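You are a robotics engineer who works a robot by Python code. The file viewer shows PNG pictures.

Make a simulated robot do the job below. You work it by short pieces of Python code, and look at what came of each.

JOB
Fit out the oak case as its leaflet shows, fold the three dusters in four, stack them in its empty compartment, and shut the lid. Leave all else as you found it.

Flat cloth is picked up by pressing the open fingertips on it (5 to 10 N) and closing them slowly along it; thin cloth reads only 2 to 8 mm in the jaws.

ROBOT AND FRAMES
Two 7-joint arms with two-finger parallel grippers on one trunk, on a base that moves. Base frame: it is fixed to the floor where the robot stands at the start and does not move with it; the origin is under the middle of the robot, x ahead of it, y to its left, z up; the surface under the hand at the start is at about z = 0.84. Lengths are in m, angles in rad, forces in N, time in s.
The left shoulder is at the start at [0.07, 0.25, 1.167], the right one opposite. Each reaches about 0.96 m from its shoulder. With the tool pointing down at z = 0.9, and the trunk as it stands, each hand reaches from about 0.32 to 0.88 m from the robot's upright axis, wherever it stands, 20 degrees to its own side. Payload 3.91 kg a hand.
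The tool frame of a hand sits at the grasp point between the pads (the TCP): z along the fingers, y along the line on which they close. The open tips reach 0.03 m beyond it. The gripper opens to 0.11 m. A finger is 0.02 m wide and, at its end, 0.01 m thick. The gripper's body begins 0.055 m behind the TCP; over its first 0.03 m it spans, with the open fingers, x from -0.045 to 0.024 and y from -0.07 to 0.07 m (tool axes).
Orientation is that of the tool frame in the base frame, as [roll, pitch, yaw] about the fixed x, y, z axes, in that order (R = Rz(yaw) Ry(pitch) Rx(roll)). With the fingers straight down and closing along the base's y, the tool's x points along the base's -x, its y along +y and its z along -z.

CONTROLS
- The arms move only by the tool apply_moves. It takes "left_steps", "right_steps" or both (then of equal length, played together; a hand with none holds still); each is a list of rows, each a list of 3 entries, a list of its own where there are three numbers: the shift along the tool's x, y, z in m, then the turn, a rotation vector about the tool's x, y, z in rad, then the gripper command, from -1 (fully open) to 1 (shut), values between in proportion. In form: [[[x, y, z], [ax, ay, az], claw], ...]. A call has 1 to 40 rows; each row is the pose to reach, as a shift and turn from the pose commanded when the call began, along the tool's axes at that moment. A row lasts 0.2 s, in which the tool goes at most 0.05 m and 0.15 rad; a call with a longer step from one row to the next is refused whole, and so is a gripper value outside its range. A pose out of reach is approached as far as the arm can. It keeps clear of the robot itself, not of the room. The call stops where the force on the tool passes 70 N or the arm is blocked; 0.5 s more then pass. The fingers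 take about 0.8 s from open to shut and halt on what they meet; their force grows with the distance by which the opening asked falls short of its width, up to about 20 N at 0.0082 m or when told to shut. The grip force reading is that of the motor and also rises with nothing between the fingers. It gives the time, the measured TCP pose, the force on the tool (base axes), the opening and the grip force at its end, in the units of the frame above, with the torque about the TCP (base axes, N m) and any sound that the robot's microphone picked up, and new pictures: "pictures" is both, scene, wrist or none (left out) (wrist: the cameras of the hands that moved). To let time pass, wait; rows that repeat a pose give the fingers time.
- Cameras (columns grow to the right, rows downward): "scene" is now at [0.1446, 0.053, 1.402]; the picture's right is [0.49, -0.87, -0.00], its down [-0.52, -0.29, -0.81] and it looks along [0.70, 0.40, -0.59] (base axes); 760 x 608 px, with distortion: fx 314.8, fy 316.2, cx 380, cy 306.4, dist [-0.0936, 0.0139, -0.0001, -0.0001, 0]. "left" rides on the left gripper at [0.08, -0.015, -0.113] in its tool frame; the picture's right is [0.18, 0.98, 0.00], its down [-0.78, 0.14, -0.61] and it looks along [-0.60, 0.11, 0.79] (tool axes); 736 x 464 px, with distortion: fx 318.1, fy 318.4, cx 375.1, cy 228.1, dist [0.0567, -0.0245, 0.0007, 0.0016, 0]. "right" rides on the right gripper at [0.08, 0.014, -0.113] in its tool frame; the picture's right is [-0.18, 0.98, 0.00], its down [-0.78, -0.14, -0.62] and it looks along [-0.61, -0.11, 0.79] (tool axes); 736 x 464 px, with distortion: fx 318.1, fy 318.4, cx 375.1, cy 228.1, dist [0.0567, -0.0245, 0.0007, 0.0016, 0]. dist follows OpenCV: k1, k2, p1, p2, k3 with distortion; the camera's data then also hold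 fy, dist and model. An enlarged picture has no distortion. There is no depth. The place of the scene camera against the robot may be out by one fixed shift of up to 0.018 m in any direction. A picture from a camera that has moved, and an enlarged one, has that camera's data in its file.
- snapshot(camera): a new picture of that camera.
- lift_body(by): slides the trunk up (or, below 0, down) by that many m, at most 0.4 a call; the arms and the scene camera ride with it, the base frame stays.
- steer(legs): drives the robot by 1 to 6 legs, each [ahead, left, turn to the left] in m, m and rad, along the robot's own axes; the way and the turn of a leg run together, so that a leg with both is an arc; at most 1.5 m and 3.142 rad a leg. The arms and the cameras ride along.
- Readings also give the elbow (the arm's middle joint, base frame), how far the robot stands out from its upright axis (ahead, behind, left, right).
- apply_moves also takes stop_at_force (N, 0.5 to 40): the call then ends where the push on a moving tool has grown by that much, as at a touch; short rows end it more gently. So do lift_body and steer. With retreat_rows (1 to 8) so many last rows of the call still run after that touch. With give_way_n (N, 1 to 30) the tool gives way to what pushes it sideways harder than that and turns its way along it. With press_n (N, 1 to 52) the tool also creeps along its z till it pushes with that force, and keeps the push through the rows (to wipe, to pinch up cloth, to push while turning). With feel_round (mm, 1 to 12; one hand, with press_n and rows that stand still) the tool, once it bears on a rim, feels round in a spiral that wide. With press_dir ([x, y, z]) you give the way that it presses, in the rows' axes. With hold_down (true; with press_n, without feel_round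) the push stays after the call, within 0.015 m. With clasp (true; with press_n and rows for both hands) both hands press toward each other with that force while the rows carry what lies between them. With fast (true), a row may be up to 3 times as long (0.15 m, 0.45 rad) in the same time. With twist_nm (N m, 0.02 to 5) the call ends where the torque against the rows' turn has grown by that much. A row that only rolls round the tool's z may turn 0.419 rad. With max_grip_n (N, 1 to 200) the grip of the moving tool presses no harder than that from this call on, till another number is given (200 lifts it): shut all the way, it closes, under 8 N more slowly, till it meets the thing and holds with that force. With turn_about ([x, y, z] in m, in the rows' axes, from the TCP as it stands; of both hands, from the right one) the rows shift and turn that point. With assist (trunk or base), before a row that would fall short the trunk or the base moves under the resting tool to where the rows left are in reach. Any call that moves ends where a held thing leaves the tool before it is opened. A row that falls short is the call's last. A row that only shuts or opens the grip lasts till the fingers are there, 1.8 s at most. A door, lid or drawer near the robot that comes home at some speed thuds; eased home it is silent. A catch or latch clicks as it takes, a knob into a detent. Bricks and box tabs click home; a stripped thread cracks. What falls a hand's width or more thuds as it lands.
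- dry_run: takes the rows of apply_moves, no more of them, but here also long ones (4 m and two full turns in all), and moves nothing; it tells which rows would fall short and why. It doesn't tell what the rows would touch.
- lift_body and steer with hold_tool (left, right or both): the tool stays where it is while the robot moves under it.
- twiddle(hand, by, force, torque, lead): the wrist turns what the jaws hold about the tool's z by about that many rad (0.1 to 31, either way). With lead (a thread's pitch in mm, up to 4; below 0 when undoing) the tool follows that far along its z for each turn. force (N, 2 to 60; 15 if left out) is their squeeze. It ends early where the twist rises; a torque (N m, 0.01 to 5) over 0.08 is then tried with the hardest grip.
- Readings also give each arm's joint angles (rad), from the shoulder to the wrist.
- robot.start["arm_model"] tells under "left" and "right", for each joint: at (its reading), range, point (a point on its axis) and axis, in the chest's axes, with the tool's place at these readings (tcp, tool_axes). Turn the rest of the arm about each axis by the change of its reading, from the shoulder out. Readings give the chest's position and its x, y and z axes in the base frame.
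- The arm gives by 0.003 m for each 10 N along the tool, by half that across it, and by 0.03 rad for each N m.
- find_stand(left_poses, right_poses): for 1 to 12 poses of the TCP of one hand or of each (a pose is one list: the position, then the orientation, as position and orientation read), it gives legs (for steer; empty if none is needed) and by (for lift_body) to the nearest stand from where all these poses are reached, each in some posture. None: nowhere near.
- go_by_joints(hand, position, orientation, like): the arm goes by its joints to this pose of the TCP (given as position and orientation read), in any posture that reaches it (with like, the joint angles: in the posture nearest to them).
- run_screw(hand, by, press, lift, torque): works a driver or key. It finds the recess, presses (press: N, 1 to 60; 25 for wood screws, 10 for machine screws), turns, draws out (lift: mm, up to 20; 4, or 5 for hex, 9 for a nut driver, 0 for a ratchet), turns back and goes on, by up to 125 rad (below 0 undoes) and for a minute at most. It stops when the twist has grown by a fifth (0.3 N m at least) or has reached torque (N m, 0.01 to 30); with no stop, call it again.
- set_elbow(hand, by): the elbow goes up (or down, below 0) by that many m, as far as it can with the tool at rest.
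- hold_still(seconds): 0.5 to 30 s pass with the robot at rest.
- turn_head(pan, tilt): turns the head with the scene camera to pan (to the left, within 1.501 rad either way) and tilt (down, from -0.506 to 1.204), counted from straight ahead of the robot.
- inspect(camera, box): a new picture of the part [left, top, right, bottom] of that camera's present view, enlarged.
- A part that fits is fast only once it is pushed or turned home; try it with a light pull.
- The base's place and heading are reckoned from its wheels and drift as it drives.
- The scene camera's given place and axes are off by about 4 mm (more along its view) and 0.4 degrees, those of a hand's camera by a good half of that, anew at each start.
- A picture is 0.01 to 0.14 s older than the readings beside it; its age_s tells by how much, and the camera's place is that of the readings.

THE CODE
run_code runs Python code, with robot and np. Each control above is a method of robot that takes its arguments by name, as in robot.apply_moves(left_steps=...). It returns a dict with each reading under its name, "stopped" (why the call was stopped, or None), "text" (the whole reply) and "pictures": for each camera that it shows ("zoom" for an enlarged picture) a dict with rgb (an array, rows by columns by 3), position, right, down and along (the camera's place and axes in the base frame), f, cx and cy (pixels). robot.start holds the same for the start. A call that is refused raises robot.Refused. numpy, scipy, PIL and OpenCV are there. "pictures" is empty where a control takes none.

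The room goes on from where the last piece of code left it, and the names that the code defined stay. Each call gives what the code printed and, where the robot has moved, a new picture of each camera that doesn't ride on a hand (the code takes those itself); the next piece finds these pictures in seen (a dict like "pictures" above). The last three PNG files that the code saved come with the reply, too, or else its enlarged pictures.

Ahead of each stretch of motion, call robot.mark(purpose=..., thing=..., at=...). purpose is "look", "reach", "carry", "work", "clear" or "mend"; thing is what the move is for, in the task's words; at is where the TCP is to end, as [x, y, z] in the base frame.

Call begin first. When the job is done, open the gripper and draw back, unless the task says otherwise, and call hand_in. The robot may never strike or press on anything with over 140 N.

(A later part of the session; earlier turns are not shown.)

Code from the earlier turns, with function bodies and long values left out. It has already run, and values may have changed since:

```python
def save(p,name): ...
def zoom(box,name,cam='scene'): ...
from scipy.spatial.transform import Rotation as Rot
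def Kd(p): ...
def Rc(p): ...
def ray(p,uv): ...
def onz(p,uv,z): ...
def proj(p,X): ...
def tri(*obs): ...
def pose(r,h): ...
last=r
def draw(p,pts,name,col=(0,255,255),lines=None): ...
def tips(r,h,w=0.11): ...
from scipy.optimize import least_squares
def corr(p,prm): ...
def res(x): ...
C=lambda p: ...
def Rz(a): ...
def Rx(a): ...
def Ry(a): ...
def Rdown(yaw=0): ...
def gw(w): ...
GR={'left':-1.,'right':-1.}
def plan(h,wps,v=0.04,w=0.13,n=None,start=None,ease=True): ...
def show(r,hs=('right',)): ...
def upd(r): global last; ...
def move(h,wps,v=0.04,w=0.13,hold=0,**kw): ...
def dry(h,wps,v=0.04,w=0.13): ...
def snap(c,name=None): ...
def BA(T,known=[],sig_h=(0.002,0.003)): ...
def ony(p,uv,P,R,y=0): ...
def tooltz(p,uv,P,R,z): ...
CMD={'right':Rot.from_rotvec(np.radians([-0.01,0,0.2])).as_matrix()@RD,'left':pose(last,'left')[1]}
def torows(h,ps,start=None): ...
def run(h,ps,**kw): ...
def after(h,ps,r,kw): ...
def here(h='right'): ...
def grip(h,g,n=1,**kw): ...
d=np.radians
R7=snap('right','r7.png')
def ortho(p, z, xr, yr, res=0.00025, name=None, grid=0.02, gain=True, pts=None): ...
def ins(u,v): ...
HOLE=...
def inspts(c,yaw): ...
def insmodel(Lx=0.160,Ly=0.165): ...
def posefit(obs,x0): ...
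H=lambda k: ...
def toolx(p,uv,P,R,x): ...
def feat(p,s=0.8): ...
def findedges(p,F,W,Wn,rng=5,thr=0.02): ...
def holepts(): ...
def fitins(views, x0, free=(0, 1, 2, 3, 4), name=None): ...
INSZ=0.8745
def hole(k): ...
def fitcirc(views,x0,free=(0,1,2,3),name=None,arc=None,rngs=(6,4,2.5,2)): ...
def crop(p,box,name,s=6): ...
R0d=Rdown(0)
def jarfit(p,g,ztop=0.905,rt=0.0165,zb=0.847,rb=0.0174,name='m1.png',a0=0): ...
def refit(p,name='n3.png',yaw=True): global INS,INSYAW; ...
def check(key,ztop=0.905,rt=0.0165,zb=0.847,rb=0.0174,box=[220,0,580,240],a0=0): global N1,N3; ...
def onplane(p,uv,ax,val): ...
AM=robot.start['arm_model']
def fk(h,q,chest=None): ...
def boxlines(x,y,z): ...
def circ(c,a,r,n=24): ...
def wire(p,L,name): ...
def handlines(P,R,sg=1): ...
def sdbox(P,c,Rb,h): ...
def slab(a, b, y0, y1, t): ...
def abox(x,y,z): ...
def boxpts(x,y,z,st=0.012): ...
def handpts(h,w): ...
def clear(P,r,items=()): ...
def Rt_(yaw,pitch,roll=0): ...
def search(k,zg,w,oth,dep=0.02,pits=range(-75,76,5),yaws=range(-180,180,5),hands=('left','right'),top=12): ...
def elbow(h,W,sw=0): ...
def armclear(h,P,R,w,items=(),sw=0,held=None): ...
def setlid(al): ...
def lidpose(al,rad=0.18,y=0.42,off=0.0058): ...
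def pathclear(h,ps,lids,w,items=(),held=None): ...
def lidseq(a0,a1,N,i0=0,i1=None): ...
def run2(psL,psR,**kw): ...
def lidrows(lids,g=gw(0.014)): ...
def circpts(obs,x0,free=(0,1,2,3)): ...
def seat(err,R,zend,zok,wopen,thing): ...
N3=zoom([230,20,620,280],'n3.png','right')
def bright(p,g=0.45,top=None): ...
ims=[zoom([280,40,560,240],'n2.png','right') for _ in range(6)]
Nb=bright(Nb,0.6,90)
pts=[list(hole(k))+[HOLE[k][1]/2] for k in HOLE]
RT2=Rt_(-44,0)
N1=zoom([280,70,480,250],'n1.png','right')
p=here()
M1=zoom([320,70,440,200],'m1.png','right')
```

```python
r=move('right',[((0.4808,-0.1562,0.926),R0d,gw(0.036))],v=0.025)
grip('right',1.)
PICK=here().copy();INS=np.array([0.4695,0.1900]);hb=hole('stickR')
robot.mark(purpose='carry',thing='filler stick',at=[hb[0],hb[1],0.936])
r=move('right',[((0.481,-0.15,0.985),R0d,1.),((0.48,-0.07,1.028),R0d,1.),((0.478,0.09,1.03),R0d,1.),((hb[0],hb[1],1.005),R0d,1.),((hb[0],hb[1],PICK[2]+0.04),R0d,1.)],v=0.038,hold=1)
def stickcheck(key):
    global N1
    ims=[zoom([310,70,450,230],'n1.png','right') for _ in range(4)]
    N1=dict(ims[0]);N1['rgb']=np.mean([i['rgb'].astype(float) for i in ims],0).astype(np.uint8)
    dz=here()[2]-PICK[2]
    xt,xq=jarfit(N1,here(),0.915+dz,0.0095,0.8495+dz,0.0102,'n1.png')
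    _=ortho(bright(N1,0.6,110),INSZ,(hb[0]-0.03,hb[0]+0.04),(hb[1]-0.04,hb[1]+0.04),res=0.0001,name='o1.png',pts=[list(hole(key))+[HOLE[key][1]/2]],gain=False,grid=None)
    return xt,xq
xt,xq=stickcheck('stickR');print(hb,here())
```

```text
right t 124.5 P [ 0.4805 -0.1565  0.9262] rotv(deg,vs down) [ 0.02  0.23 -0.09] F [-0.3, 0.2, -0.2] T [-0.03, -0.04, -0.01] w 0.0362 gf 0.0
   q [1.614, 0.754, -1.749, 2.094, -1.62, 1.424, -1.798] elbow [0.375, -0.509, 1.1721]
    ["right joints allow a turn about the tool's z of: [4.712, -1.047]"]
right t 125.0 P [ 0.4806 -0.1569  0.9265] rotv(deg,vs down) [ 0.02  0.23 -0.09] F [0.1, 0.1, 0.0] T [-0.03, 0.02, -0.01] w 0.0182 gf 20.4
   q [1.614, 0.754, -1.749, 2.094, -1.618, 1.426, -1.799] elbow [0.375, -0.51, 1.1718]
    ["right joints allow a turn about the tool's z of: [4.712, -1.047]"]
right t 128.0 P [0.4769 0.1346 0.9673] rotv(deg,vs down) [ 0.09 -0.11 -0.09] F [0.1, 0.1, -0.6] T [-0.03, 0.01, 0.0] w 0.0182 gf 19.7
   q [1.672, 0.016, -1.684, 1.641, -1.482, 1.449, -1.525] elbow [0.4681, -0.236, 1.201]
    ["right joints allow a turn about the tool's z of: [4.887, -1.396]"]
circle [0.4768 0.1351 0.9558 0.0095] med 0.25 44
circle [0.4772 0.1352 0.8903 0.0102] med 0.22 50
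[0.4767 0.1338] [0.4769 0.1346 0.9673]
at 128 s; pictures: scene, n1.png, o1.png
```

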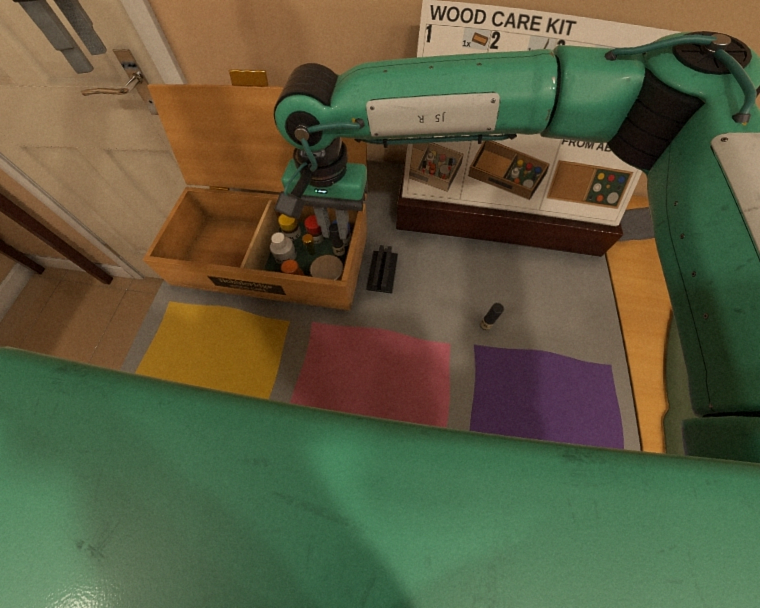

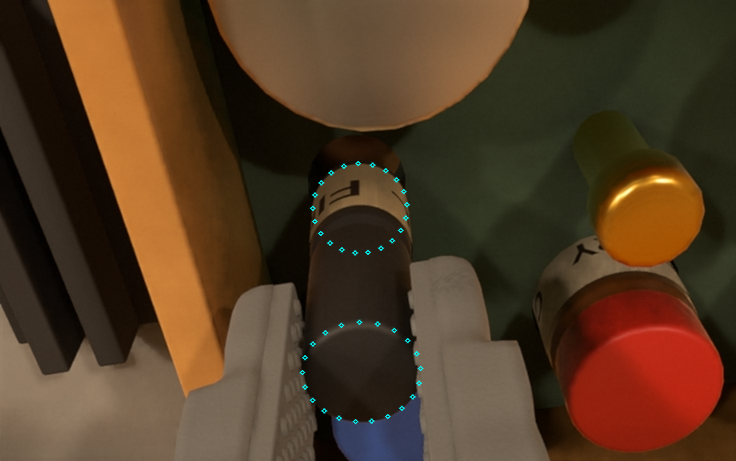

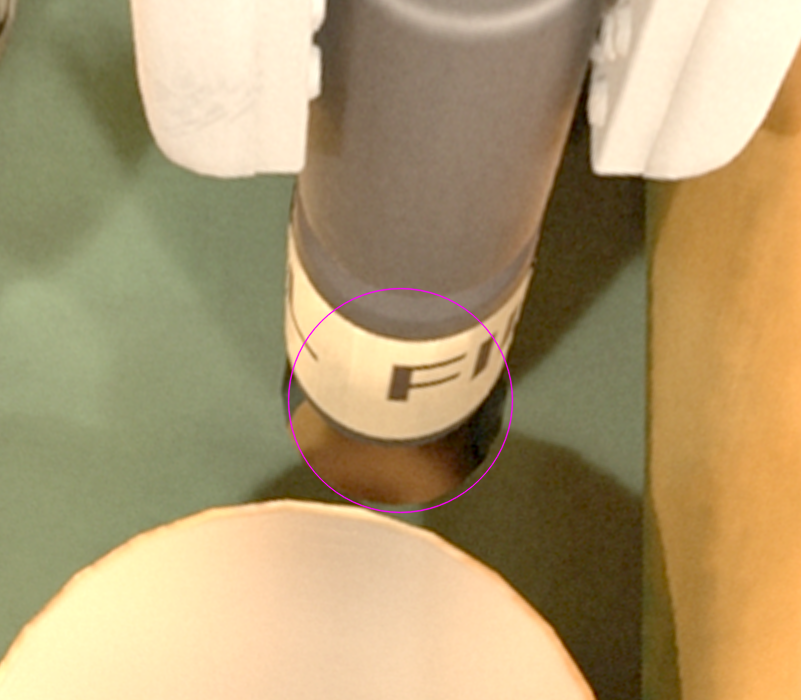

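```python
seat(np.array([0.0004,-0.0007]),R0d,0.932,0.9395,0.0235,'filler stick')
if GR['right']<1:
    robot.mark(purpose='reach',thing='second filler stick',at=[0.39,-0.149,0.926])
    p=here()
    r=move('right',[((p[0],p[1],0.975),R0d,gw(0.0235)),((p[0]-0.002,p[1]-0.004,1.0),R0d,gw(0.025)),((0.45,0.05,1.015),R0d,gw(0.035)),((0.40,-0.11,1.005),R0d,gw(0.042)),((0.39,-0.149,0.975),R0d,gw(0.042))],v=0.036)
    M1=zoom([320,70,440,200],'m1.png','right')
    xt,xq=jarfit(M1,(0.39,-0.149),ztop=0.915,rt=0.0095,zb=0.8495,rb=0.0102)
    N2=zoom([240,190,380,305],'n2.png')
```

```text
right t 130.4 P [0.4779 0.1339 0.9354] rotv(deg,vs down) [ 0.09 -0.   -0.09] F [-0.5, -0.3, 0.3] T [0.08, -0.01, 0.0] w 0.0182 gf 20.5
   q [1.63, 0.01, -1.723, 1.634, -1.525, 1.414, -1.525] elbow [0.47, -0.2348, 1.1834]
STOPPED stopped in row 9 (right hand): the force on the tool changed by as much as was asked; the commanded pose now lies on the row's line, as far along as the tool got
    ["right joints allow a turn about the tool's z of: [4.538, -1.396]", "stopped in row 9 (right hand): the force on the tool changed by as much as was asked; the commanded pose now lies on the row's line, as far along as the tool got"]
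right t 131.1 P [0.4773 0.1338 0.9355] rotv(deg,vs down) [ 0.03 -0.   -0.09] F [-0.2, -0.1, 0.0] T [0.01, -0.02, -0.01] w 0.0234 gf 0.1
   q [1.63, 0.012, -1.723, 1.635, -1.525, 1.415, -1.524] elbow [0.47, -0.2348, 1.1834]
    ["right joints allow a turn about the tool's z of: [4.538, -1.396]"]
right t 134.0 P [ 0.39   -0.1497  0.9745] rotv(deg,vs down) [ 0.03 -0.17 -0.09] F [-0.4, 0.1, -0.1] T [-0.02, -0.05, -0.01] w 0.0424 gf 0.1
   q [1.702, 0.785, -1.703, 2.361, -1.541, 1.477, -1.571] elbow [0.3649, -0.5191, 1.2]
    ["right joints allow a turn about the tool's z of: [4.538, -1.396]"]
circle [ 0.3905 -0.1485  0.915   0.0095] med 0.17 50
circle [ 0.3908 -0.1485  0.8495  0.0102] med 0.12 50
at 134 s; pictures: scene, m1.png, n2.png
```

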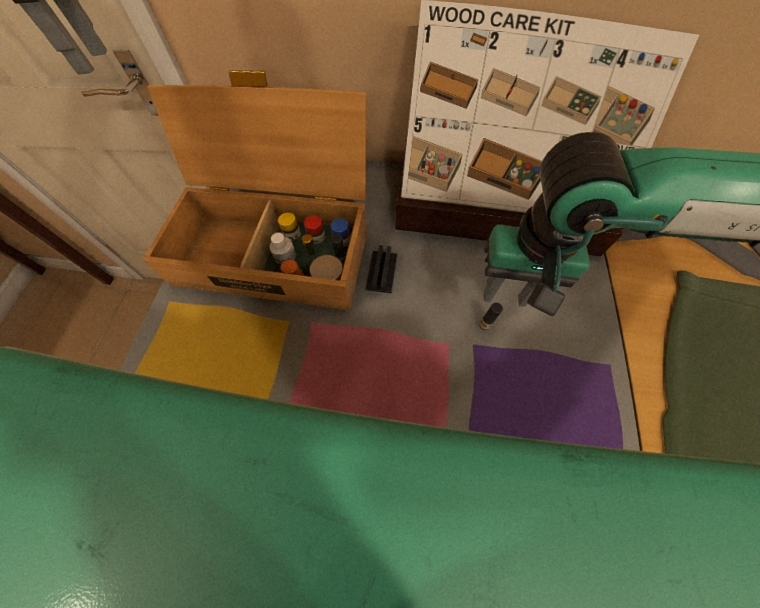

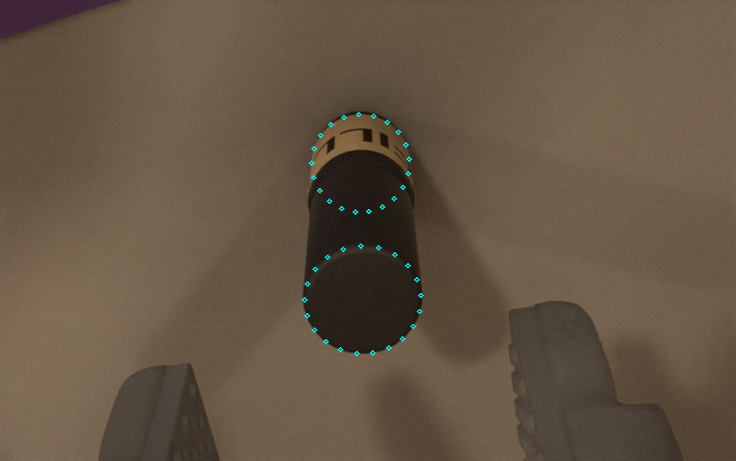

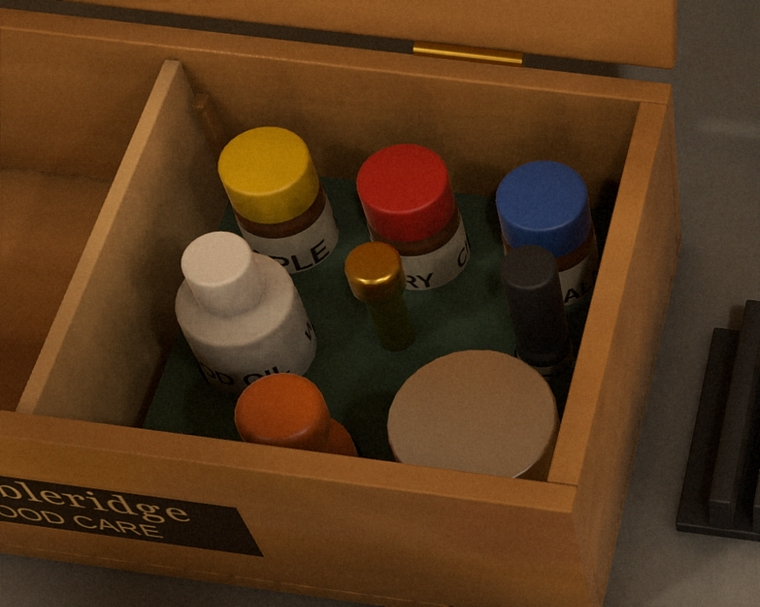

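```python
r=move('right',[((0.3906,-0.1485,0.926),R0d,gw(0.036))],v=0.025)
grip('right',1.)
PICK=here().copy();INS=np.array([0.4697,0.1908]);hb=hole('stickF')
robot.mark(purpose='carry',thing='second filler stick',at=[hb[0],hb[1],0.936])
r=move('right',[((0.391,-0.14,0.985),R0d,1.),((0.397,-0.05,1.028),R0d,1.),((0.41,0.2,1.03),R0d,1.),((hb[0],hb[1],1.005),R0d,1.),((hb[0],hb[1],PICK[2]+0.042),R0d,1.)],v=0.04,hold=1)
xt,xq=stickcheck('stickF');print(hb,here())
_=ortho(N1,0.931,(0.37,0.45),(0.20,0.30),res=0.0002,name='o2.png',grid=0.01)
```

```text
right t 134.9 P [ 0.3906 -0.148   0.9256] rotv(deg,vs down) [ 0.21 -0.   -0.09] F [0.0, -0.1, 0.0] T [0.01, 0.01, -0.01] w 0.0363 gf 0.1
   q [1.604, 0.775, -1.765, 2.347, -1.676, 1.429, -1.562] elbow [0.3702, -0.5159, 1.1701]
    ["right joints allow a turn about the tool's z of: [4.538, -1.396]"]
right t 135.4 P [ 0.3907 -0.1485  0.9259] rotv(deg,vs down) [ 0.21  0.11 -0.09] F [0.0, 0.2, -0.4] T [-0.02, -0.01, 0.0] w 0.0182 gf 19.8
   q [1.606, 0.777, -1.763, 2.347, -1.674, 1.429, -1.564] elbow [0.3691, -0.5161, 1.17]
    ["right joints allow a turn about the tool's z of: [4.538, -1.396]"]
right t 138.8 P [0.4143 0.255  0.968 ] rotv(deg,vs down) [-0.02  0.   -0.09] F [0.3, -0.2, -0.2] T [0.03, 0.04, 0.0] w 0.0182 gf 19.8
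   q [1.689, -0.295, -1.681, 1.438, -1.443, 1.44, -1.422] elbow [0.445, -0.1151, 1.205]
    ["right joints allow a turn about the tool's z of: [4.538, -1.571]"]
circle [0.4137 0.2552 0.9571 0.0095] med 0.1 43
circle [0.4135 0.2548 0.8916 0.0102] med 0.33 27
[0.414  0.2538] [0.4143 0.255  0.968 ]
at 139 s; pictures: scene, n1.png, o1.png, o2.png
```

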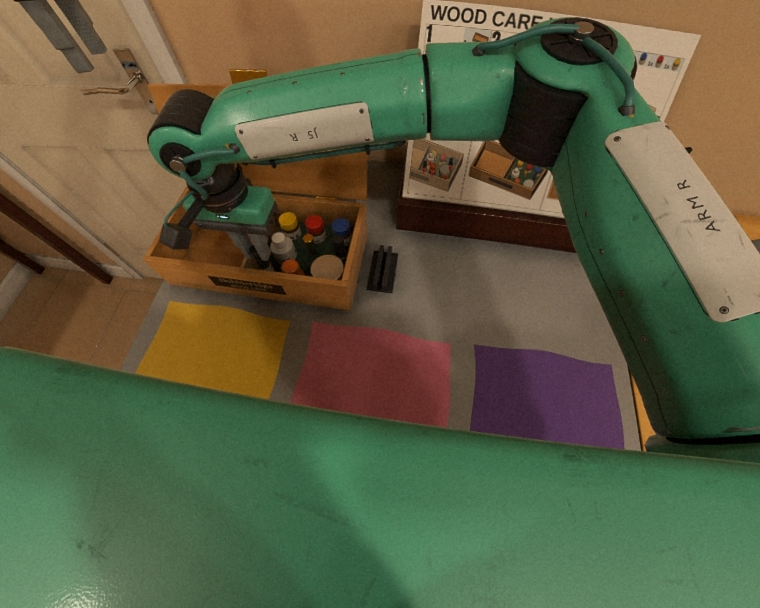

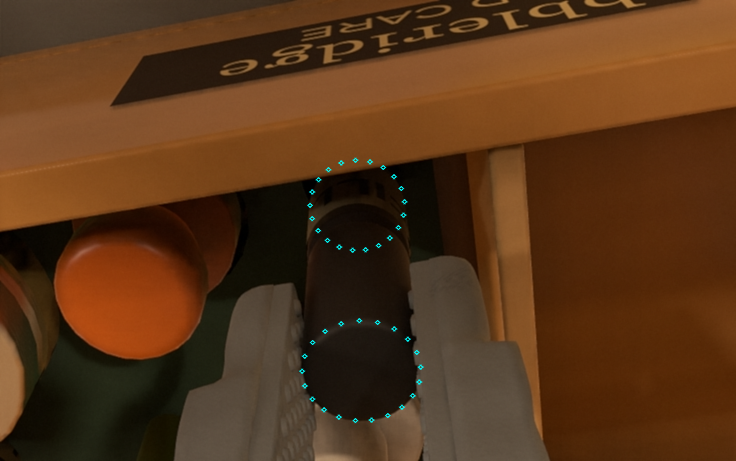

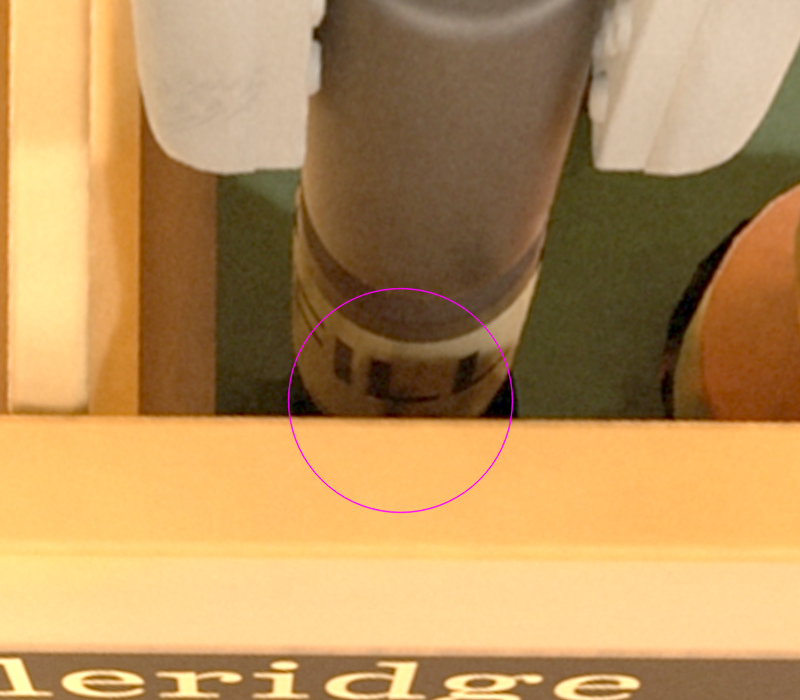

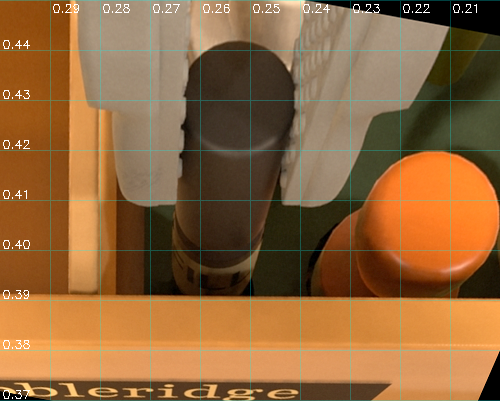

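```python
seat(np.array([-0.0006,-0.0018]),R0d,0.932,0.9395,0.0245,'second filler stick')
print(last['stands out'],last['robot x, y, heading'])
```

```text
right t 141.2 P [0.4141 0.2524 0.9354] rotv(deg,vs down) [-0.02  0.   -0.09] F [-0.2, 0.3, 0.4] T [0.01, 0.0, 0.0] w 0.0182 gf 20.0
   q [1.644, -0.295, -1.728, 1.442, -1.48, 1.4, -1.415] elbow [0.4461, -0.1139, 1.1881]
STOPPED stopped in row 9 (right hand): the force on the tool changed by as much as was asked; the commanded pose now lies on the row's line, as far along as the tool got
    ["right joints allow a turn about the tool's z of: [4.363, -1.571]", "stopped in row 9 (right hand): the force on the tool changed by as much as was asked; the commanded pose now lies on the row's line, as far along as the tool got"]
right t 141.8 P [0.414  0.2532 0.9353] rotv(deg,vs down) [-0.02  0.06 -0.09] F [-0.2, 0.1, 0.0] T [-0.02, -0.02, 0.0] w 0.0242 gf 0.1
   q [1.644, -0.298, -1.728, 1.438, -1.478, 1.401, -1.417] elbow [0.4461, -0.1139, 1.1881]
    ["right joints allow a turn about the tool's z of: [4.363, -1.571]"]
[0.59, 0.29, 0.66, 0.32] [0.0033, 0.0007, -0.001]
at 142 s; pictures: scene
```

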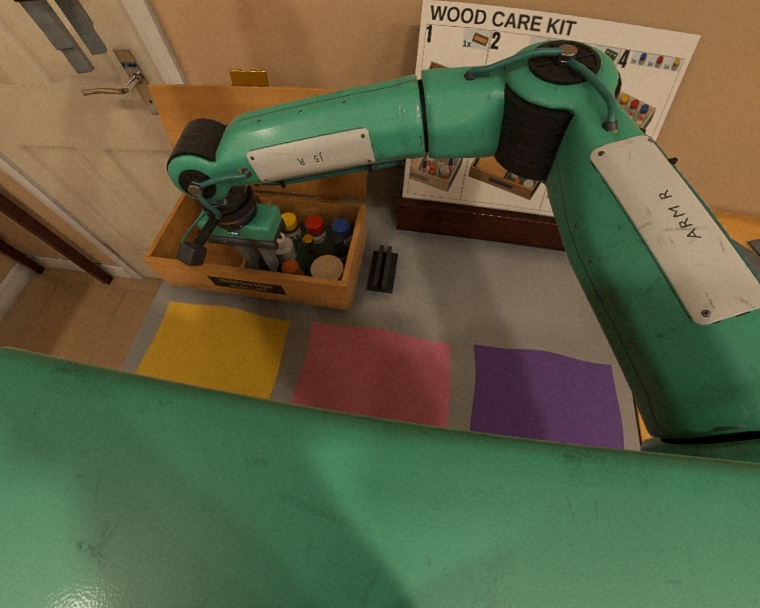

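```python
p=here()
r=move('right',[((p[0],p[1],0.98),R0d,gw(0.0245)),((p[0]+0.005,p[1]-0.015,1.03),R0d,gw(0.035)),((0.43,0.21,1.07),R0d,gw(0.05))],v=0.035)
R25=snap('right','r25.png')
X1=zoom([190,30,490,220],'x1.png','right');save(bright(X1,0.7),'x1.png')
save(bright(R7,0.6),'x2.png')
```

```text
right t 143.5 P [0.4303 0.2095 1.0705] rotv(deg,vs down) [ 0.32 -0.   -0.03] F [0.0, 0.3, -0.2] T [-0.05, -0.01, -0.01] w 0.0499 gf 0.0
   q [1.812, -0.166, -1.539, 1.517, -1.337, 1.567, -1.454] elbow [0.4499, -0.1638, 1.257]
    ["right joints allow a turn about the tool's z of: [4.712, -1.571]"]
at 143 s; pictures: scene, r25.png, x1.png, x2.png
```

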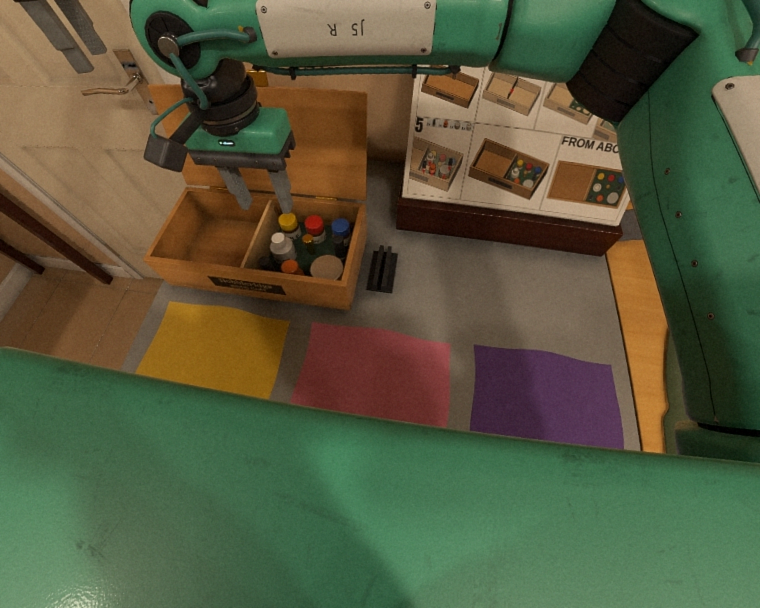

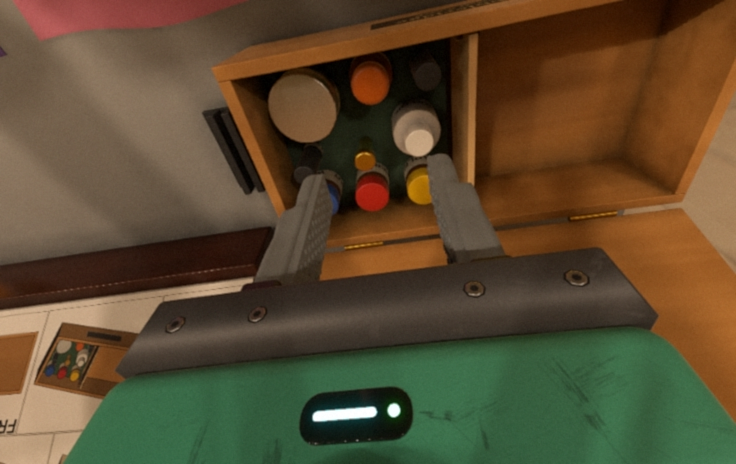

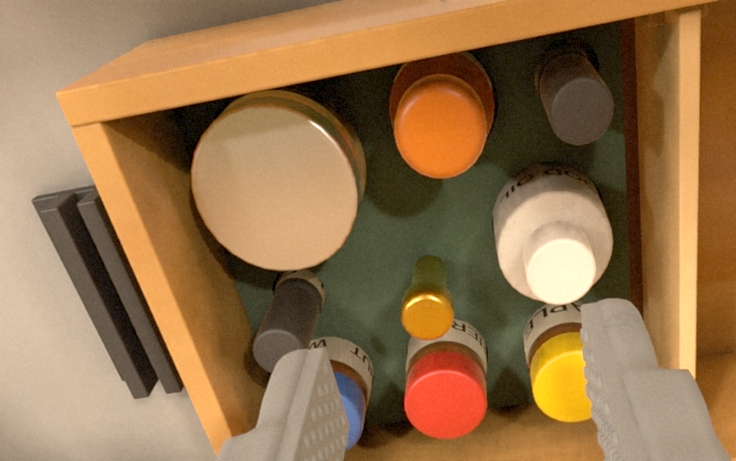

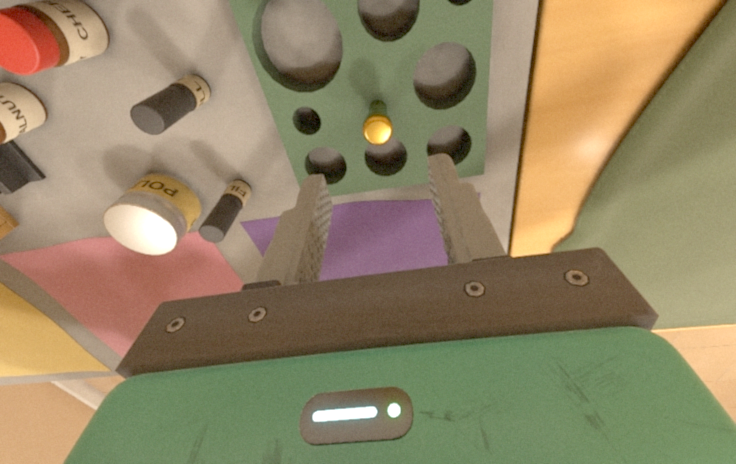

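```python
robot.mark(purpose='reach',thing='dusters (base backs off to get them in reach)',at=[0.16,0.25,1.07])
def rebase():
    for h in('left','right'): CMD[h]=pose(last,h)[1]
h0=last['robot x, y, heading'][2]
r=upd(robot.steer(legs=[[-0.27,0.04,0]]));show(last,('left','right'));print(last['robot x, y, heading'])
for h in CMD: CMD[h]=Rz(last['robot x, y, heading'][2]-h0)@CMD[h]
S3=r['pictures']['scene']
L3=snap('left','l3.png');R26=snap('right','r26.png')
```

```text
left t 146.0 P [0.2615 0.4908 1.2095] rotv(deg,vs down) [ -0.34  -0.28 -75.09] F [4.3, -1.0, 0.5] T [0.04, 0.51, -0.12] w 0.0402 gf 0.0
   q [-0.398, 2.175, 0.581, 1.655, 2.131, -1.614, -0.922] elbow [-0.092, 0.6142, 1.3741]
right t 146.0 P [0.1613 0.2495 1.0696] rotv(deg,vs down) [ 0.21  0.11 -0.09] F [-0.3, 0.2, -0.1] T [-0.03, -0.04, -0.01] w 0.0499 gf 0.0
   q [1.812, -0.166, -1.541, 1.518, -1.337, 1.567, -1.452] elbow [0.1799, -0.124, 1.2569]
[-0.2714, 0.0414, -0.005]
at 146 s; pictures: scene, l3.png, r26.png
```

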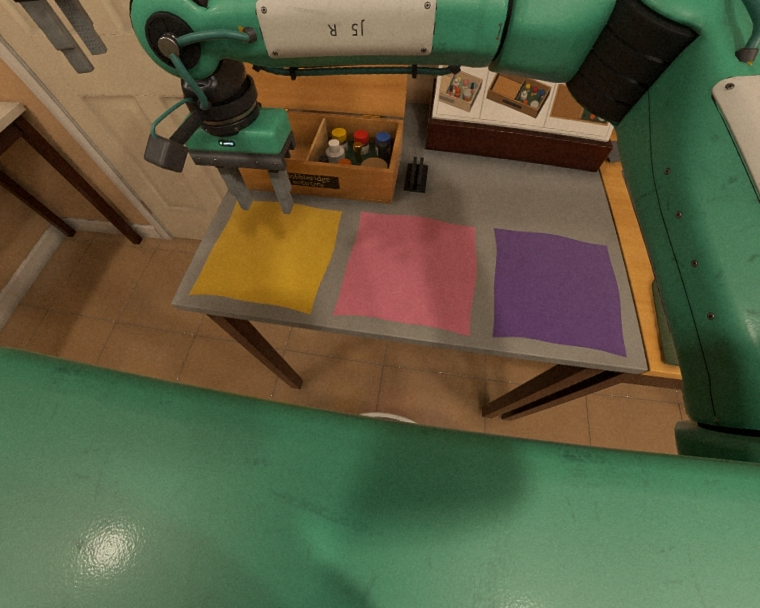

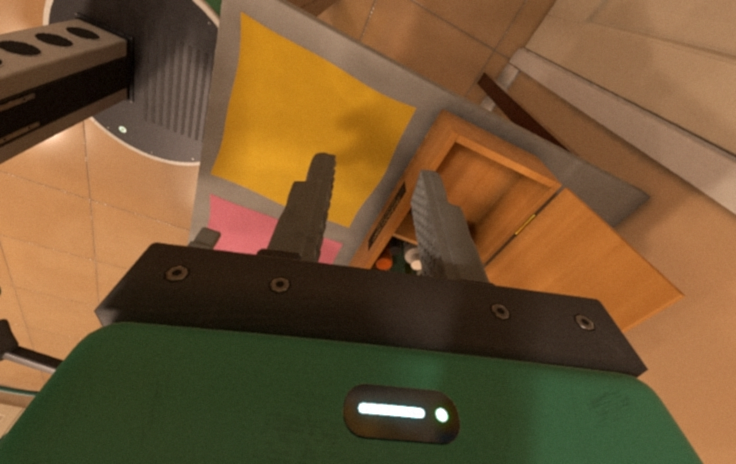

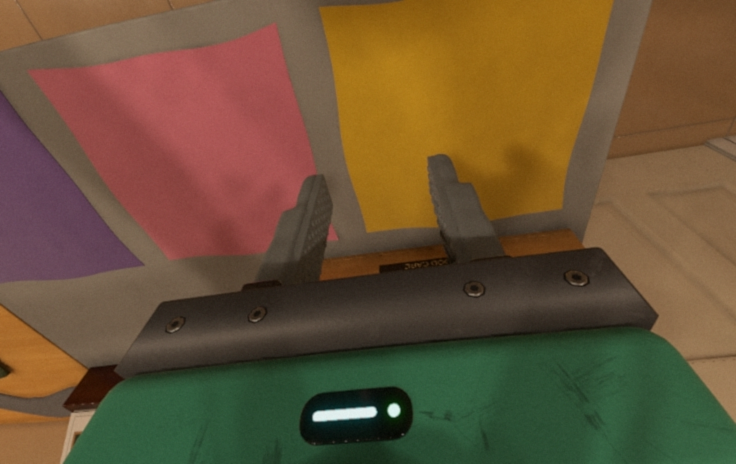

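```python
print(last['chest position'],last['chest axes'])
for h in CMD: CMD[h]=Rz(0.004)@CMD[h]
TZ=0.845
Y0=zoom([160,90,660,390],'y0.png')
_=ortho(C(Y0),TZ,(0.03,0.45),(-0.45,0.55),res=0.0008,name='o1.png',grid=0.05)
_=ortho(R26,TZ,(0.03,0.45),(-0.15,0.55),res=0.0008,name='o2.png',grid=0.05)
_=ortho(L3,TZ,(0.03,0.45),(0.1,0.55),res=0.0008,name='o3.png',grid=0.05)
```

```text
[-0.2649, 0.0437, 1.1628] [[1.0, -0.001, -0.004], [0.001, 1.0, -0.0022], [0.004, 0.0022, 1.0]]
at 146 s; pictures: o1.png, o2.png, o3.png
```

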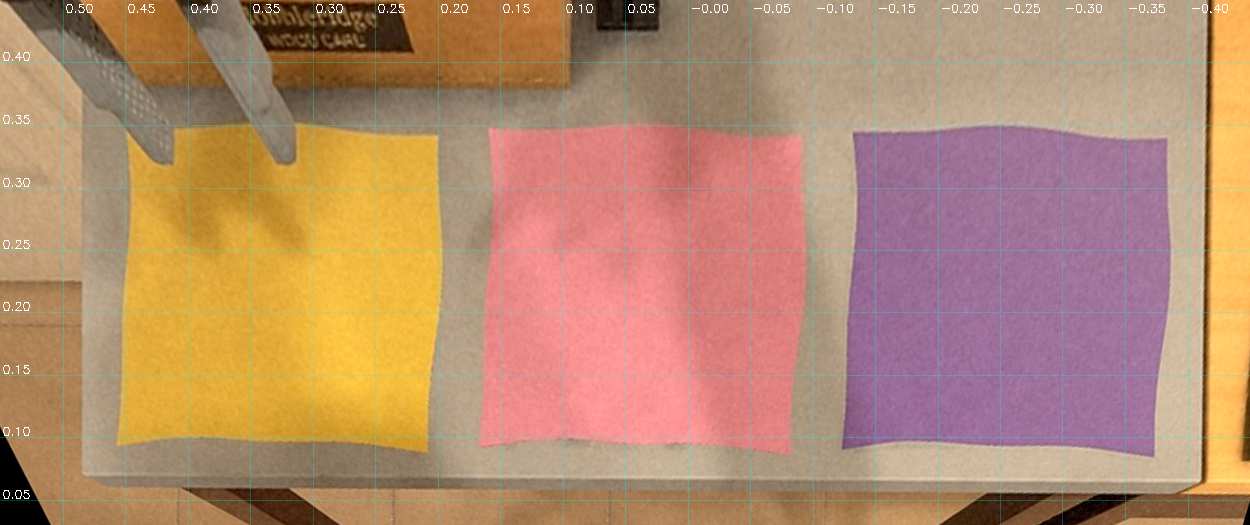

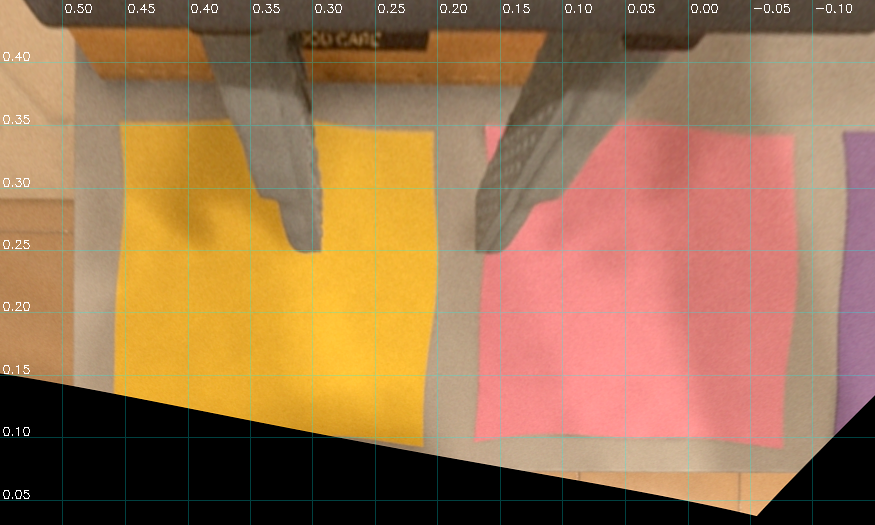

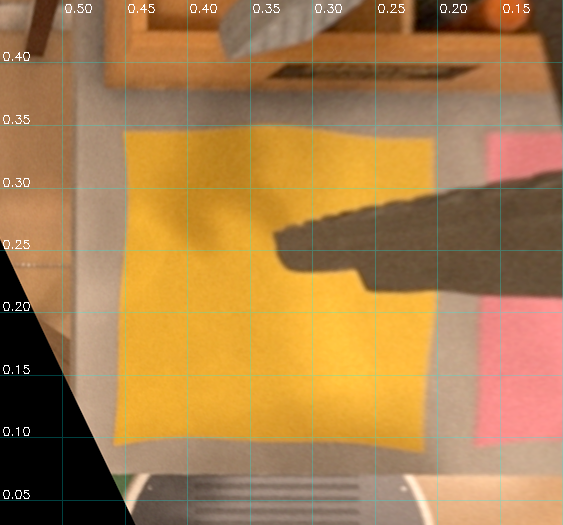

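```python
Y1=zoom([20,10,300,186],'y1.png','right')
Y2=zoom([290,0,410,76],'y2.png','right')
def dryposes(L=None,Rr=None):
    kw={}
    if L: kw['left_steps']=torows('left',[(np.array(p),R,0.) for p,R in L])
    if Rr: kw['right_steps']=torows('right',[(np.array(p),R,0.) for p,R in Rr])
    try: print(robot.dry_run(**kw)['text'])
    except Exception as e: print('refused',e)
def Rf(yaw,tilt): return Ry(d(tilt))@Rdown(d(yaw))   # tilt>0: top toward +x
for name,yl,yr in [('yellow',0.425,0.235),('pink',0.135,-0.055),('purple',-0.155,-0.345)]:
  for yawR in(-90,90):
    for x0,x1,t in [(0.315,0.10,-45),(0.12,0.33,40)]:
        print(name,yawR,x0,end=': ')
        f=lambda y,yaw:[((x0,y,1.0),Rf(yaw,0)),((x0,y,0.875),Rf(yaw,0)),(((x0+x1)/2,y,0.98),Rf(yaw,t/2)),((x1+0.03*np.sin(d(t)),y,0.88),Rf(yaw,t))]
        dryposes(f(yl,-90),f(yr,yawR))
```

```text
yellow -90 0.315: left hand would fall short: row 4 (row 4: joint 4 at its end (1 is at the shoulder); short by 0.078 m and 0.192 rad; the last pose is in reach with the trunk moved by 0.05 m; with assist the robot looks for a place from which the rows are in reach)
yellow -90 0.12: left hand would fall short: row 4 (row 4: joint 1, 2 at its end (1 is at the shoulder); short by 0.05 m and 0.105 rad; another posture of the arm reaches the last pose; with assist the robot looks for a place from which the rows are in reach)
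right hand would fall short: row 4 (row 4: joint 2 at its end (1 is at the shoulder); short by 0.051 m and 0.122 rad; no clear posture reaches the last pose from here; it does with the base 0.071 m ahead and 0.071 to the left; it does with the tool turned by [0.279, -0.367, -0.244] rad about the base axes; with assist the robot looks for a place from which the rows are in reach)
yellow 90 0.315: left hand would fall short: row 4 (row 4: joint 4 at its end (1 is at the shoulder); short by 0.078 m and 0.192 rad; the last pose is in reach with the trunk moved by 0.05 m; with assist the robot looks for a place from which the rows are in reach)
right hand would fall short: row 1, 2, 3 (row 1: joint 7 at its end (1 is at the shoulder); short by 0.035 m and 0.314 rad; another posture of the arm reaches the last pose; with assist the robot looks for a place from which the rows are in reach)
yellow 90 0.12: left hand would fall short: row 4 (row 4: joint 1, 2 at its end (1 is at the shoulder); short by 0.05 m and 0.105 rad; another posture of the arm reaches the last pose; with assist the robot looks for a place from which the rows are in reach)
right hand would fall short: row 3, 4 (row 3: joint 7 at its end (1 is at the shoulder); short by 0.11 m and 0.279 rad; no clear posture reaches the last pose from here; it does with the base 0.071 m ahead and 0.071 to the left; it does with the tool turned by [0.279, -0.367, -0.244] rad about the base axes; with assist the robot looks for a place from which the rows are in reach)
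pink -90 0.315: left hand would fall short: row 1, 2, 3, 4 (row 1: joint 1, 2 at its end (1 is at the shoulder); short by 0.056 m and 0.035 rad; the last pose is in reach with the trunk moved by 0.05 m; with assist the robot looks for a place from which the rows are in reach)
right hand would fall short: row 4 (row 4: joint 4 at its end (1 is at the shoulder); short by 0.062 m and 0.157 rad; the last pose is in reach with the trunk moved by 0.05 m; with assist the robot looks for a place from which the rows are in reach)
pink -90 0.12: left hand would fall short: row 1, 2, 3, 4 (row 1: joint 1, 2 at its end (1 is at the shoulder); short by 0.004 m and 0.0 rad; another posture of the arm reaches the last pose; with assist the robot looks for a place from which the rows are in reach)
pink 90 0.315: left hand would fall short: row 1, 2, 3, 4 (row 1: joint 1, 2 at its end (1 is at the shoulder); short by 0.056 m and 0.035 rad; the last pose is in reach with the trunk moved by 0.05 m; with assist the robot looks for a place from which the rows are in reach)
right hand would fall short: row 1, 2, 3, 4 (row 1: joint 7 at its end (1 is at the shoulder); short by 0.078 m and 0.349 rad; the last pose is in reach with the trunk moved by 0.05 m; with assist the robot looks for a place from which the rows are in reach)
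pink 90 0.12: left hand would fall short: row 1, 2, 3, 4 (row 1: joint 1, 2 at its end (1 is at the shoulder); short by 0.004 m and 0.0 rad; another posture of the arm reaches the last pose; with assist the robot looks for a place from which the rows are in reach)
right hand would fall short: row 2, 3, 4 (row 2: joint 7 at its end (1 is at the shoulder); short by 0.118 m and 0.017 rad; another posture of the arm reaches the last pose; with assist the robot looks for a place from which the rows are in reach)
purple -90 0.315: left hand would fall short: row 1, 2, 3, 4 (row 1: joint 1, 2 at its end (1 is at the shoulder); short by 0.335 m and 0.122 rad; another posture of the arm reaches the last pose; with assist the robot looks for a place from which the rows are in reach)
right hand would fall short: row 4 (row 4: joint 4 at its end (1 is at the shoulder); short by 0.076 m and 0.192 rad; the last pose is in reach with the trunk moved by 0.05 m; with assist the robot looks for a place from which the rows are in reach)
purple -90 0.12: left hand would fall short: row 1, 2, 3, 4 (row 1: joint 1, 2 at its end (1 is at the shoulder); short by 0.304 m and 0.105 rad; no clear posture reaches the last pose from here; it does with the base 0.2 m ahead and 0.0 to the left; with assist the robot looks for a place from which the rows are in reach)
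purple 90 0.315: left hand would fall short: row 1, 2, 3, 4 (row 1: joint 1, 2 at its end (1 is at the shoulder); short by 0.335 m and 0.122 rad; another posture of the arm reaches the last pose; with assist the robot looks for a place from which the rows are in reach)
right hand would fall short: row 1, 2, 3, 4 (row 1: joint 7 at its end (1 is at the shoulder); short by 0.208 m and 0.541 rad; the last pose is in reach with the trunk moved by 0.05 m; with assist the robot looks for a place from which the rows are in reach)
purple 90 0.12: left hand would fall short: row 1, 2, 3, 4 (row 1: joint 1, 2 at its end (1 is at the shoulder); short by 0.304 m and 0.105 rad; no clear posture reaches the last pose from here; it does with the base 0.2 m ahead and 0.0 to the left; with assist the robot looks for a place from which the rows are in reach)
right hand would fall short: row 1, 2, 3, 4 (row 1: joint 7 at its end (1 is at the shoulder); short by 0.149 m and 0.384 rad; another posture of the arm reaches the last pose; with assist the robot looks for a place from which the rows are in reach)
at 146 s; pictures: scene, y1.png, y2.png
```

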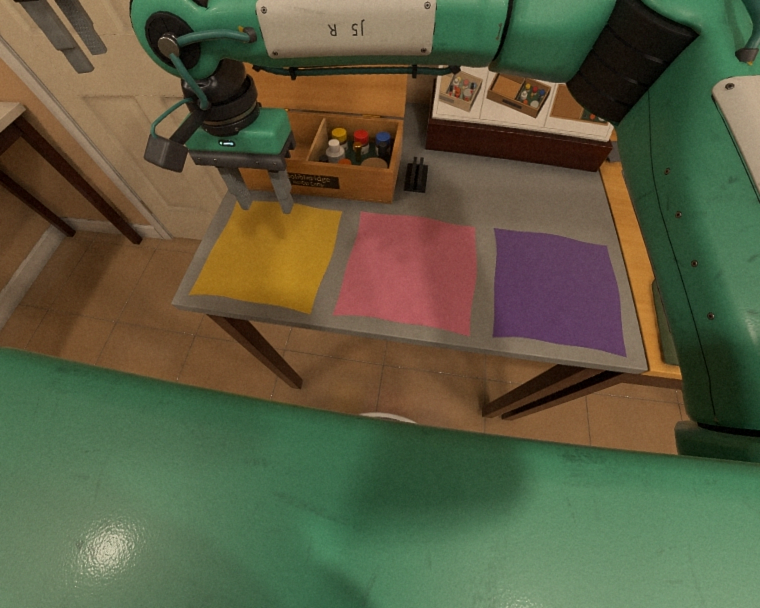

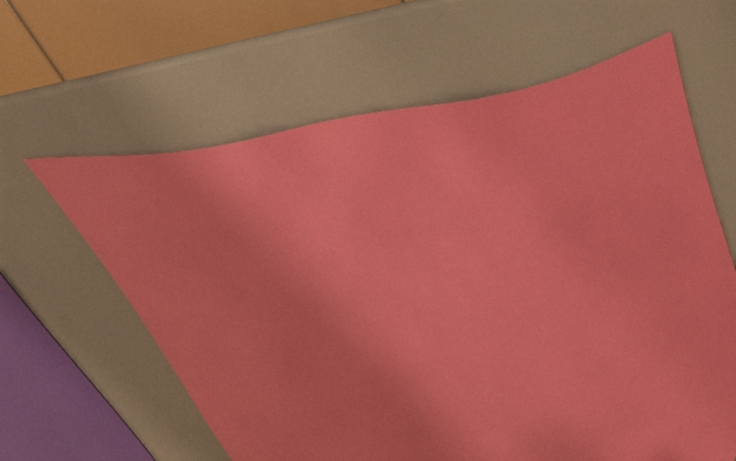

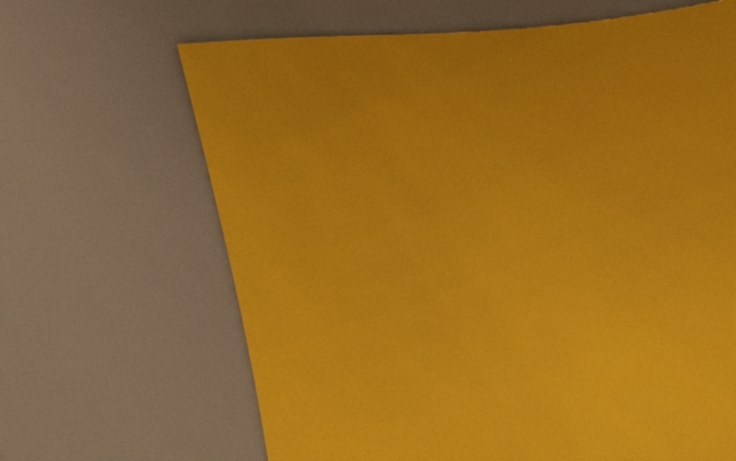

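```python
def chestnow(dz=0,dxy=(0,0)): return (np.array(last['chest position'])+[dxy[0],dxy[1],dz],np.array(last['chest axes']).T)
def ik(h,P,R,q0,sw=None,chest=None):
    lo,hi=np.array(AM[h]['range']).T;chest=chest or chestnow()
    def res(q):
        pts,ax,t,Rt=fk(h,q,chest)
        o=list((t-P)*10)+list(Rot.from_matrix(R.T@Rt).as_rotvec())
        o+=[0.0 if sw is None else (pts[3][2]-sw)*2]
        return np.r_[o,0.002*(q-q0)]
    s=least_squares(res,np.clip(q0,lo+1e-3,hi-1e-3),bounds=(lo,hi))
    pts=fk(h,s.x,chest)[0]
    return s.x,np.linalg.norm(s.fun[:6]),pts[3]
rng=np.random.default_rng(0)
for h,y,yaws in [('left',0.135,(-90,90,0)),('right',-0.05,(-90,90))]:
    for yaw in yaws:
        sols=[];lo,hi=np.array(AM[h]['range']).T
        for i in range(25):
            q,e,E=ik(h,np.array([0.22,y,0.875]),Rdown(d(yaw)),rng.uniform(lo,hi),sw=1.16)
            if e<0.003 and abs(E[2]-1.16)<0.01 and not any(np.abs(q-s).max()<0.1 for s in sols): sols.append(q);print(h,yaw,q.round(2),E.round(2))
```

```text
left -90 [ 1.58  0.56 -1.85  1.98 -1.68  1.32  3.  ] [0.15 0.49 1.16]
left -90 [ 1.58  0.56 -1.85  1.98  1.47 -1.32 -0.14] [0.15 0.49 1.16]
left 90 [ 1.58  0.56 -1.85  1.98 -1.68  1.32 -0.14] [0.15 0.49 1.16]
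left 90 [ 1.58  0.56 -1.85  1.98  1.47 -1.32  3.  ] [0.15 0.49 1.16]
left 0 [ 1.58  0.56 -1.85  1.98 -1.68  1.32 -1.71] [0.15 0.49 1.16]
left 0 [ 1.58  0.56 -1.85  1.98  1.47 -1.32  1.43] [0.15 0.49 1.16]
right -90 [ 1.58  0.55 -1.85  1.97 -1.68  1.32 -0.14] [ 0.15 -0.4   1.16]
right -90 [ 1.58  0.55 -1.85  1.97  1.47 -1.32  3.  ] [ 0.15 -0.4   1.16]
right 90 [ 1.58  0.55 -1.85  1.97  1.47 -1.32 -0.14] [ 0.15 -0.4   1.16]
right 90 [ 1.58  0.55 -1.85  1.97 -1.67  1.32  3.  ] [ 0.15 -0.4   1.16]
at 146 s; pictures: none, as the robot has not moved
```

```python
q0=np.array(last['left_joint angles'])
for tgt in [(0.22,0.135,1.0),(0.22,0.2,1.05)]:
    q1,e,E=ik('left',np.array(tgt),Rdown(d(-90)),np.array([1.7,0.56,-1.85,1.98,1.47,-1.32,-0.14]),sw=1.24);print(q1.round(2),e,E)
    for s in np.linspace(0,1,9):
        pts,ax,t,Rt=fk('left',q0+(q1-q0)*s);print('  ',t.round(3),pts[3].round(2),Rt[:,2].round(2))
```

```text
[ 1.81  0.58 -1.77  2.01  1.72 -1.43 -0.17] 1.160169418985326e-06 [0.1388 0.493  1.24  ]
   [0.257 0.489 1.212] [-0.09  0.61  1.37] [ 0. -0. -1.]
   [0.212 0.571 1.174] [-0.16  0.66  1.32] [ 0.05 -0.1  -0.99]
   [0.187 0.594 1.107] [-0.19  0.68  1.25] [ 0.07 -0.25 -0.97]
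   [0.195 0.558 1.039] [-0.18  0.69  1.17] [ 0.06 -0.39 -0.92]
   [0.221 0.475 0.994] [-0.13  0.68  1.11] [ 0.01 -0.49 -0.87]
   [0.245 0.366 0.981] [-0.05  0.65  1.08] [-0.07 -0.51 -0.86]
   [0.25  0.258 0.988] [0.03 0.61 1.1 ] [-0.13 -0.43 -0.89]
   [0.236 0.175 0.997] [0.1  0.56 1.15] [-0.11 -0.25 -0.96]
   [0.22  0.135 1.   ] [0.14 0.49 1.24] [ 0. -0. -1.]
[ 1.83  0.75 -1.67  2.05  1.78 -1.56 -0.28] 1.560608702038777e-06 [0.0977 0.5498 1.24  ]
   [0.257 0.489 1.212] [-0.09  0.61  1.37] [ 0. -0. -1.]
   [0.209 0.565 1.186] [-0.16  0.65  1.33] [ 0.04 -0.09 -1.  ]
   [0.181 0.592 1.132] [-0.19  0.68  1.26] [ 0.06 -0.21 -0.98]
   [0.181 0.568 1.073] [-0.19  0.69  1.19] [ 0.05 -0.34 -0.94]
   [0.201 0.503 1.033] [-0.15  0.69  1.13] [ 0.02 -0.43 -0.9 ]
   [0.225 0.414 1.019] [-0.08  0.67  1.11] [-0.05 -0.46 -0.89]
   [0.236 0.321 1.025] [-0.01  0.64  1.11] [-0.1  -0.39 -0.92]
   [0.231 0.244 1.039] [0.06 0.6  1.16] [-0.09 -0.23 -0.97]
   [0.22 0.2  1.05] [0.1  0.55 1.24] [ 0. -0. -1.]
at 146 s; pictures: none, as the robot has not moved
```

```python
RC=Rdown(d(-90))
robot.mark(purpose='reach',thing='pink duster',at=[0.2205,-0.054,0.875])
r=move('right',[((0.2,0.06,1.03),Rt_(-55,0),gw(0.05)),((0.2205,-0.054,0.96),RC,gw(0.05))],v=0.04,w=0.135)
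def eul(R): return Rot.from_matrix(R).as_euler('xyz').tolist()
q1,e,E=ik('left',np.array([0.223,0.15,1.0]),RC,np.array([1.7,0.56,-1.85,1.98,1.47,-1.32,-0.14]),sw=1.24)
robot.mark(purpose='reach',thing='pink duster',at=[0.223,0.128,0.875])
r=upd(robot.go_by_joints(hand='left',position=[0.223,0.15,1.0],orientation=eul(RC),like=q1.tolist()));CMD['left']=RC;show(last,('left','right'))
L4=snap('left','l4.png');R27=snap('right','r27.png')
```

```text
right t 149.0 P [ 0.2187 -0.0541  0.9589] rotv(deg,vs down) [  0.15   0.3  -90.33] F [-0.4, -0.2, 0.5] T [0.04, -0.06, -0.01] w 0.0499 gf 0.1
   q [1.745, 0.583, -1.803, 2.026, -1.499, 1.379, -0.147] elbow [0.1399, -0.413, 1.2179]
    ["right joints allow a turn about the tool's z of: [3.142, -2.793]"]
left t 154.5 P [0.2227 0.1497 1.0004] rotv(deg,vs down) [ -0.11  -0.25 -90.1 ] F [4.6, -0.8, 0.6] T [0.03, 0.55, -0.15] w 0.0402 gf 0.1
   q [1.778, 0.625, -1.728, 2.03, 1.702, -1.463, -0.187] elbow [0.1302, 0.508, 1.2289]
right t 154.5 P [ 0.219  -0.0548  0.9596] rotv(deg,vs down) [  0.25   0.2  -90.22] F [-0.6, -0.1, 0.1] T [0.02, -0.09, 0.0] w 0.0499 gf 0.0
   q [1.749, 0.581, -1.805, 2.028, -1.497, 1.379, -0.147] elbow [0.1401, -0.413, 1.2191]
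at 154 s; pictures: scene, l4.png, r27.png
```

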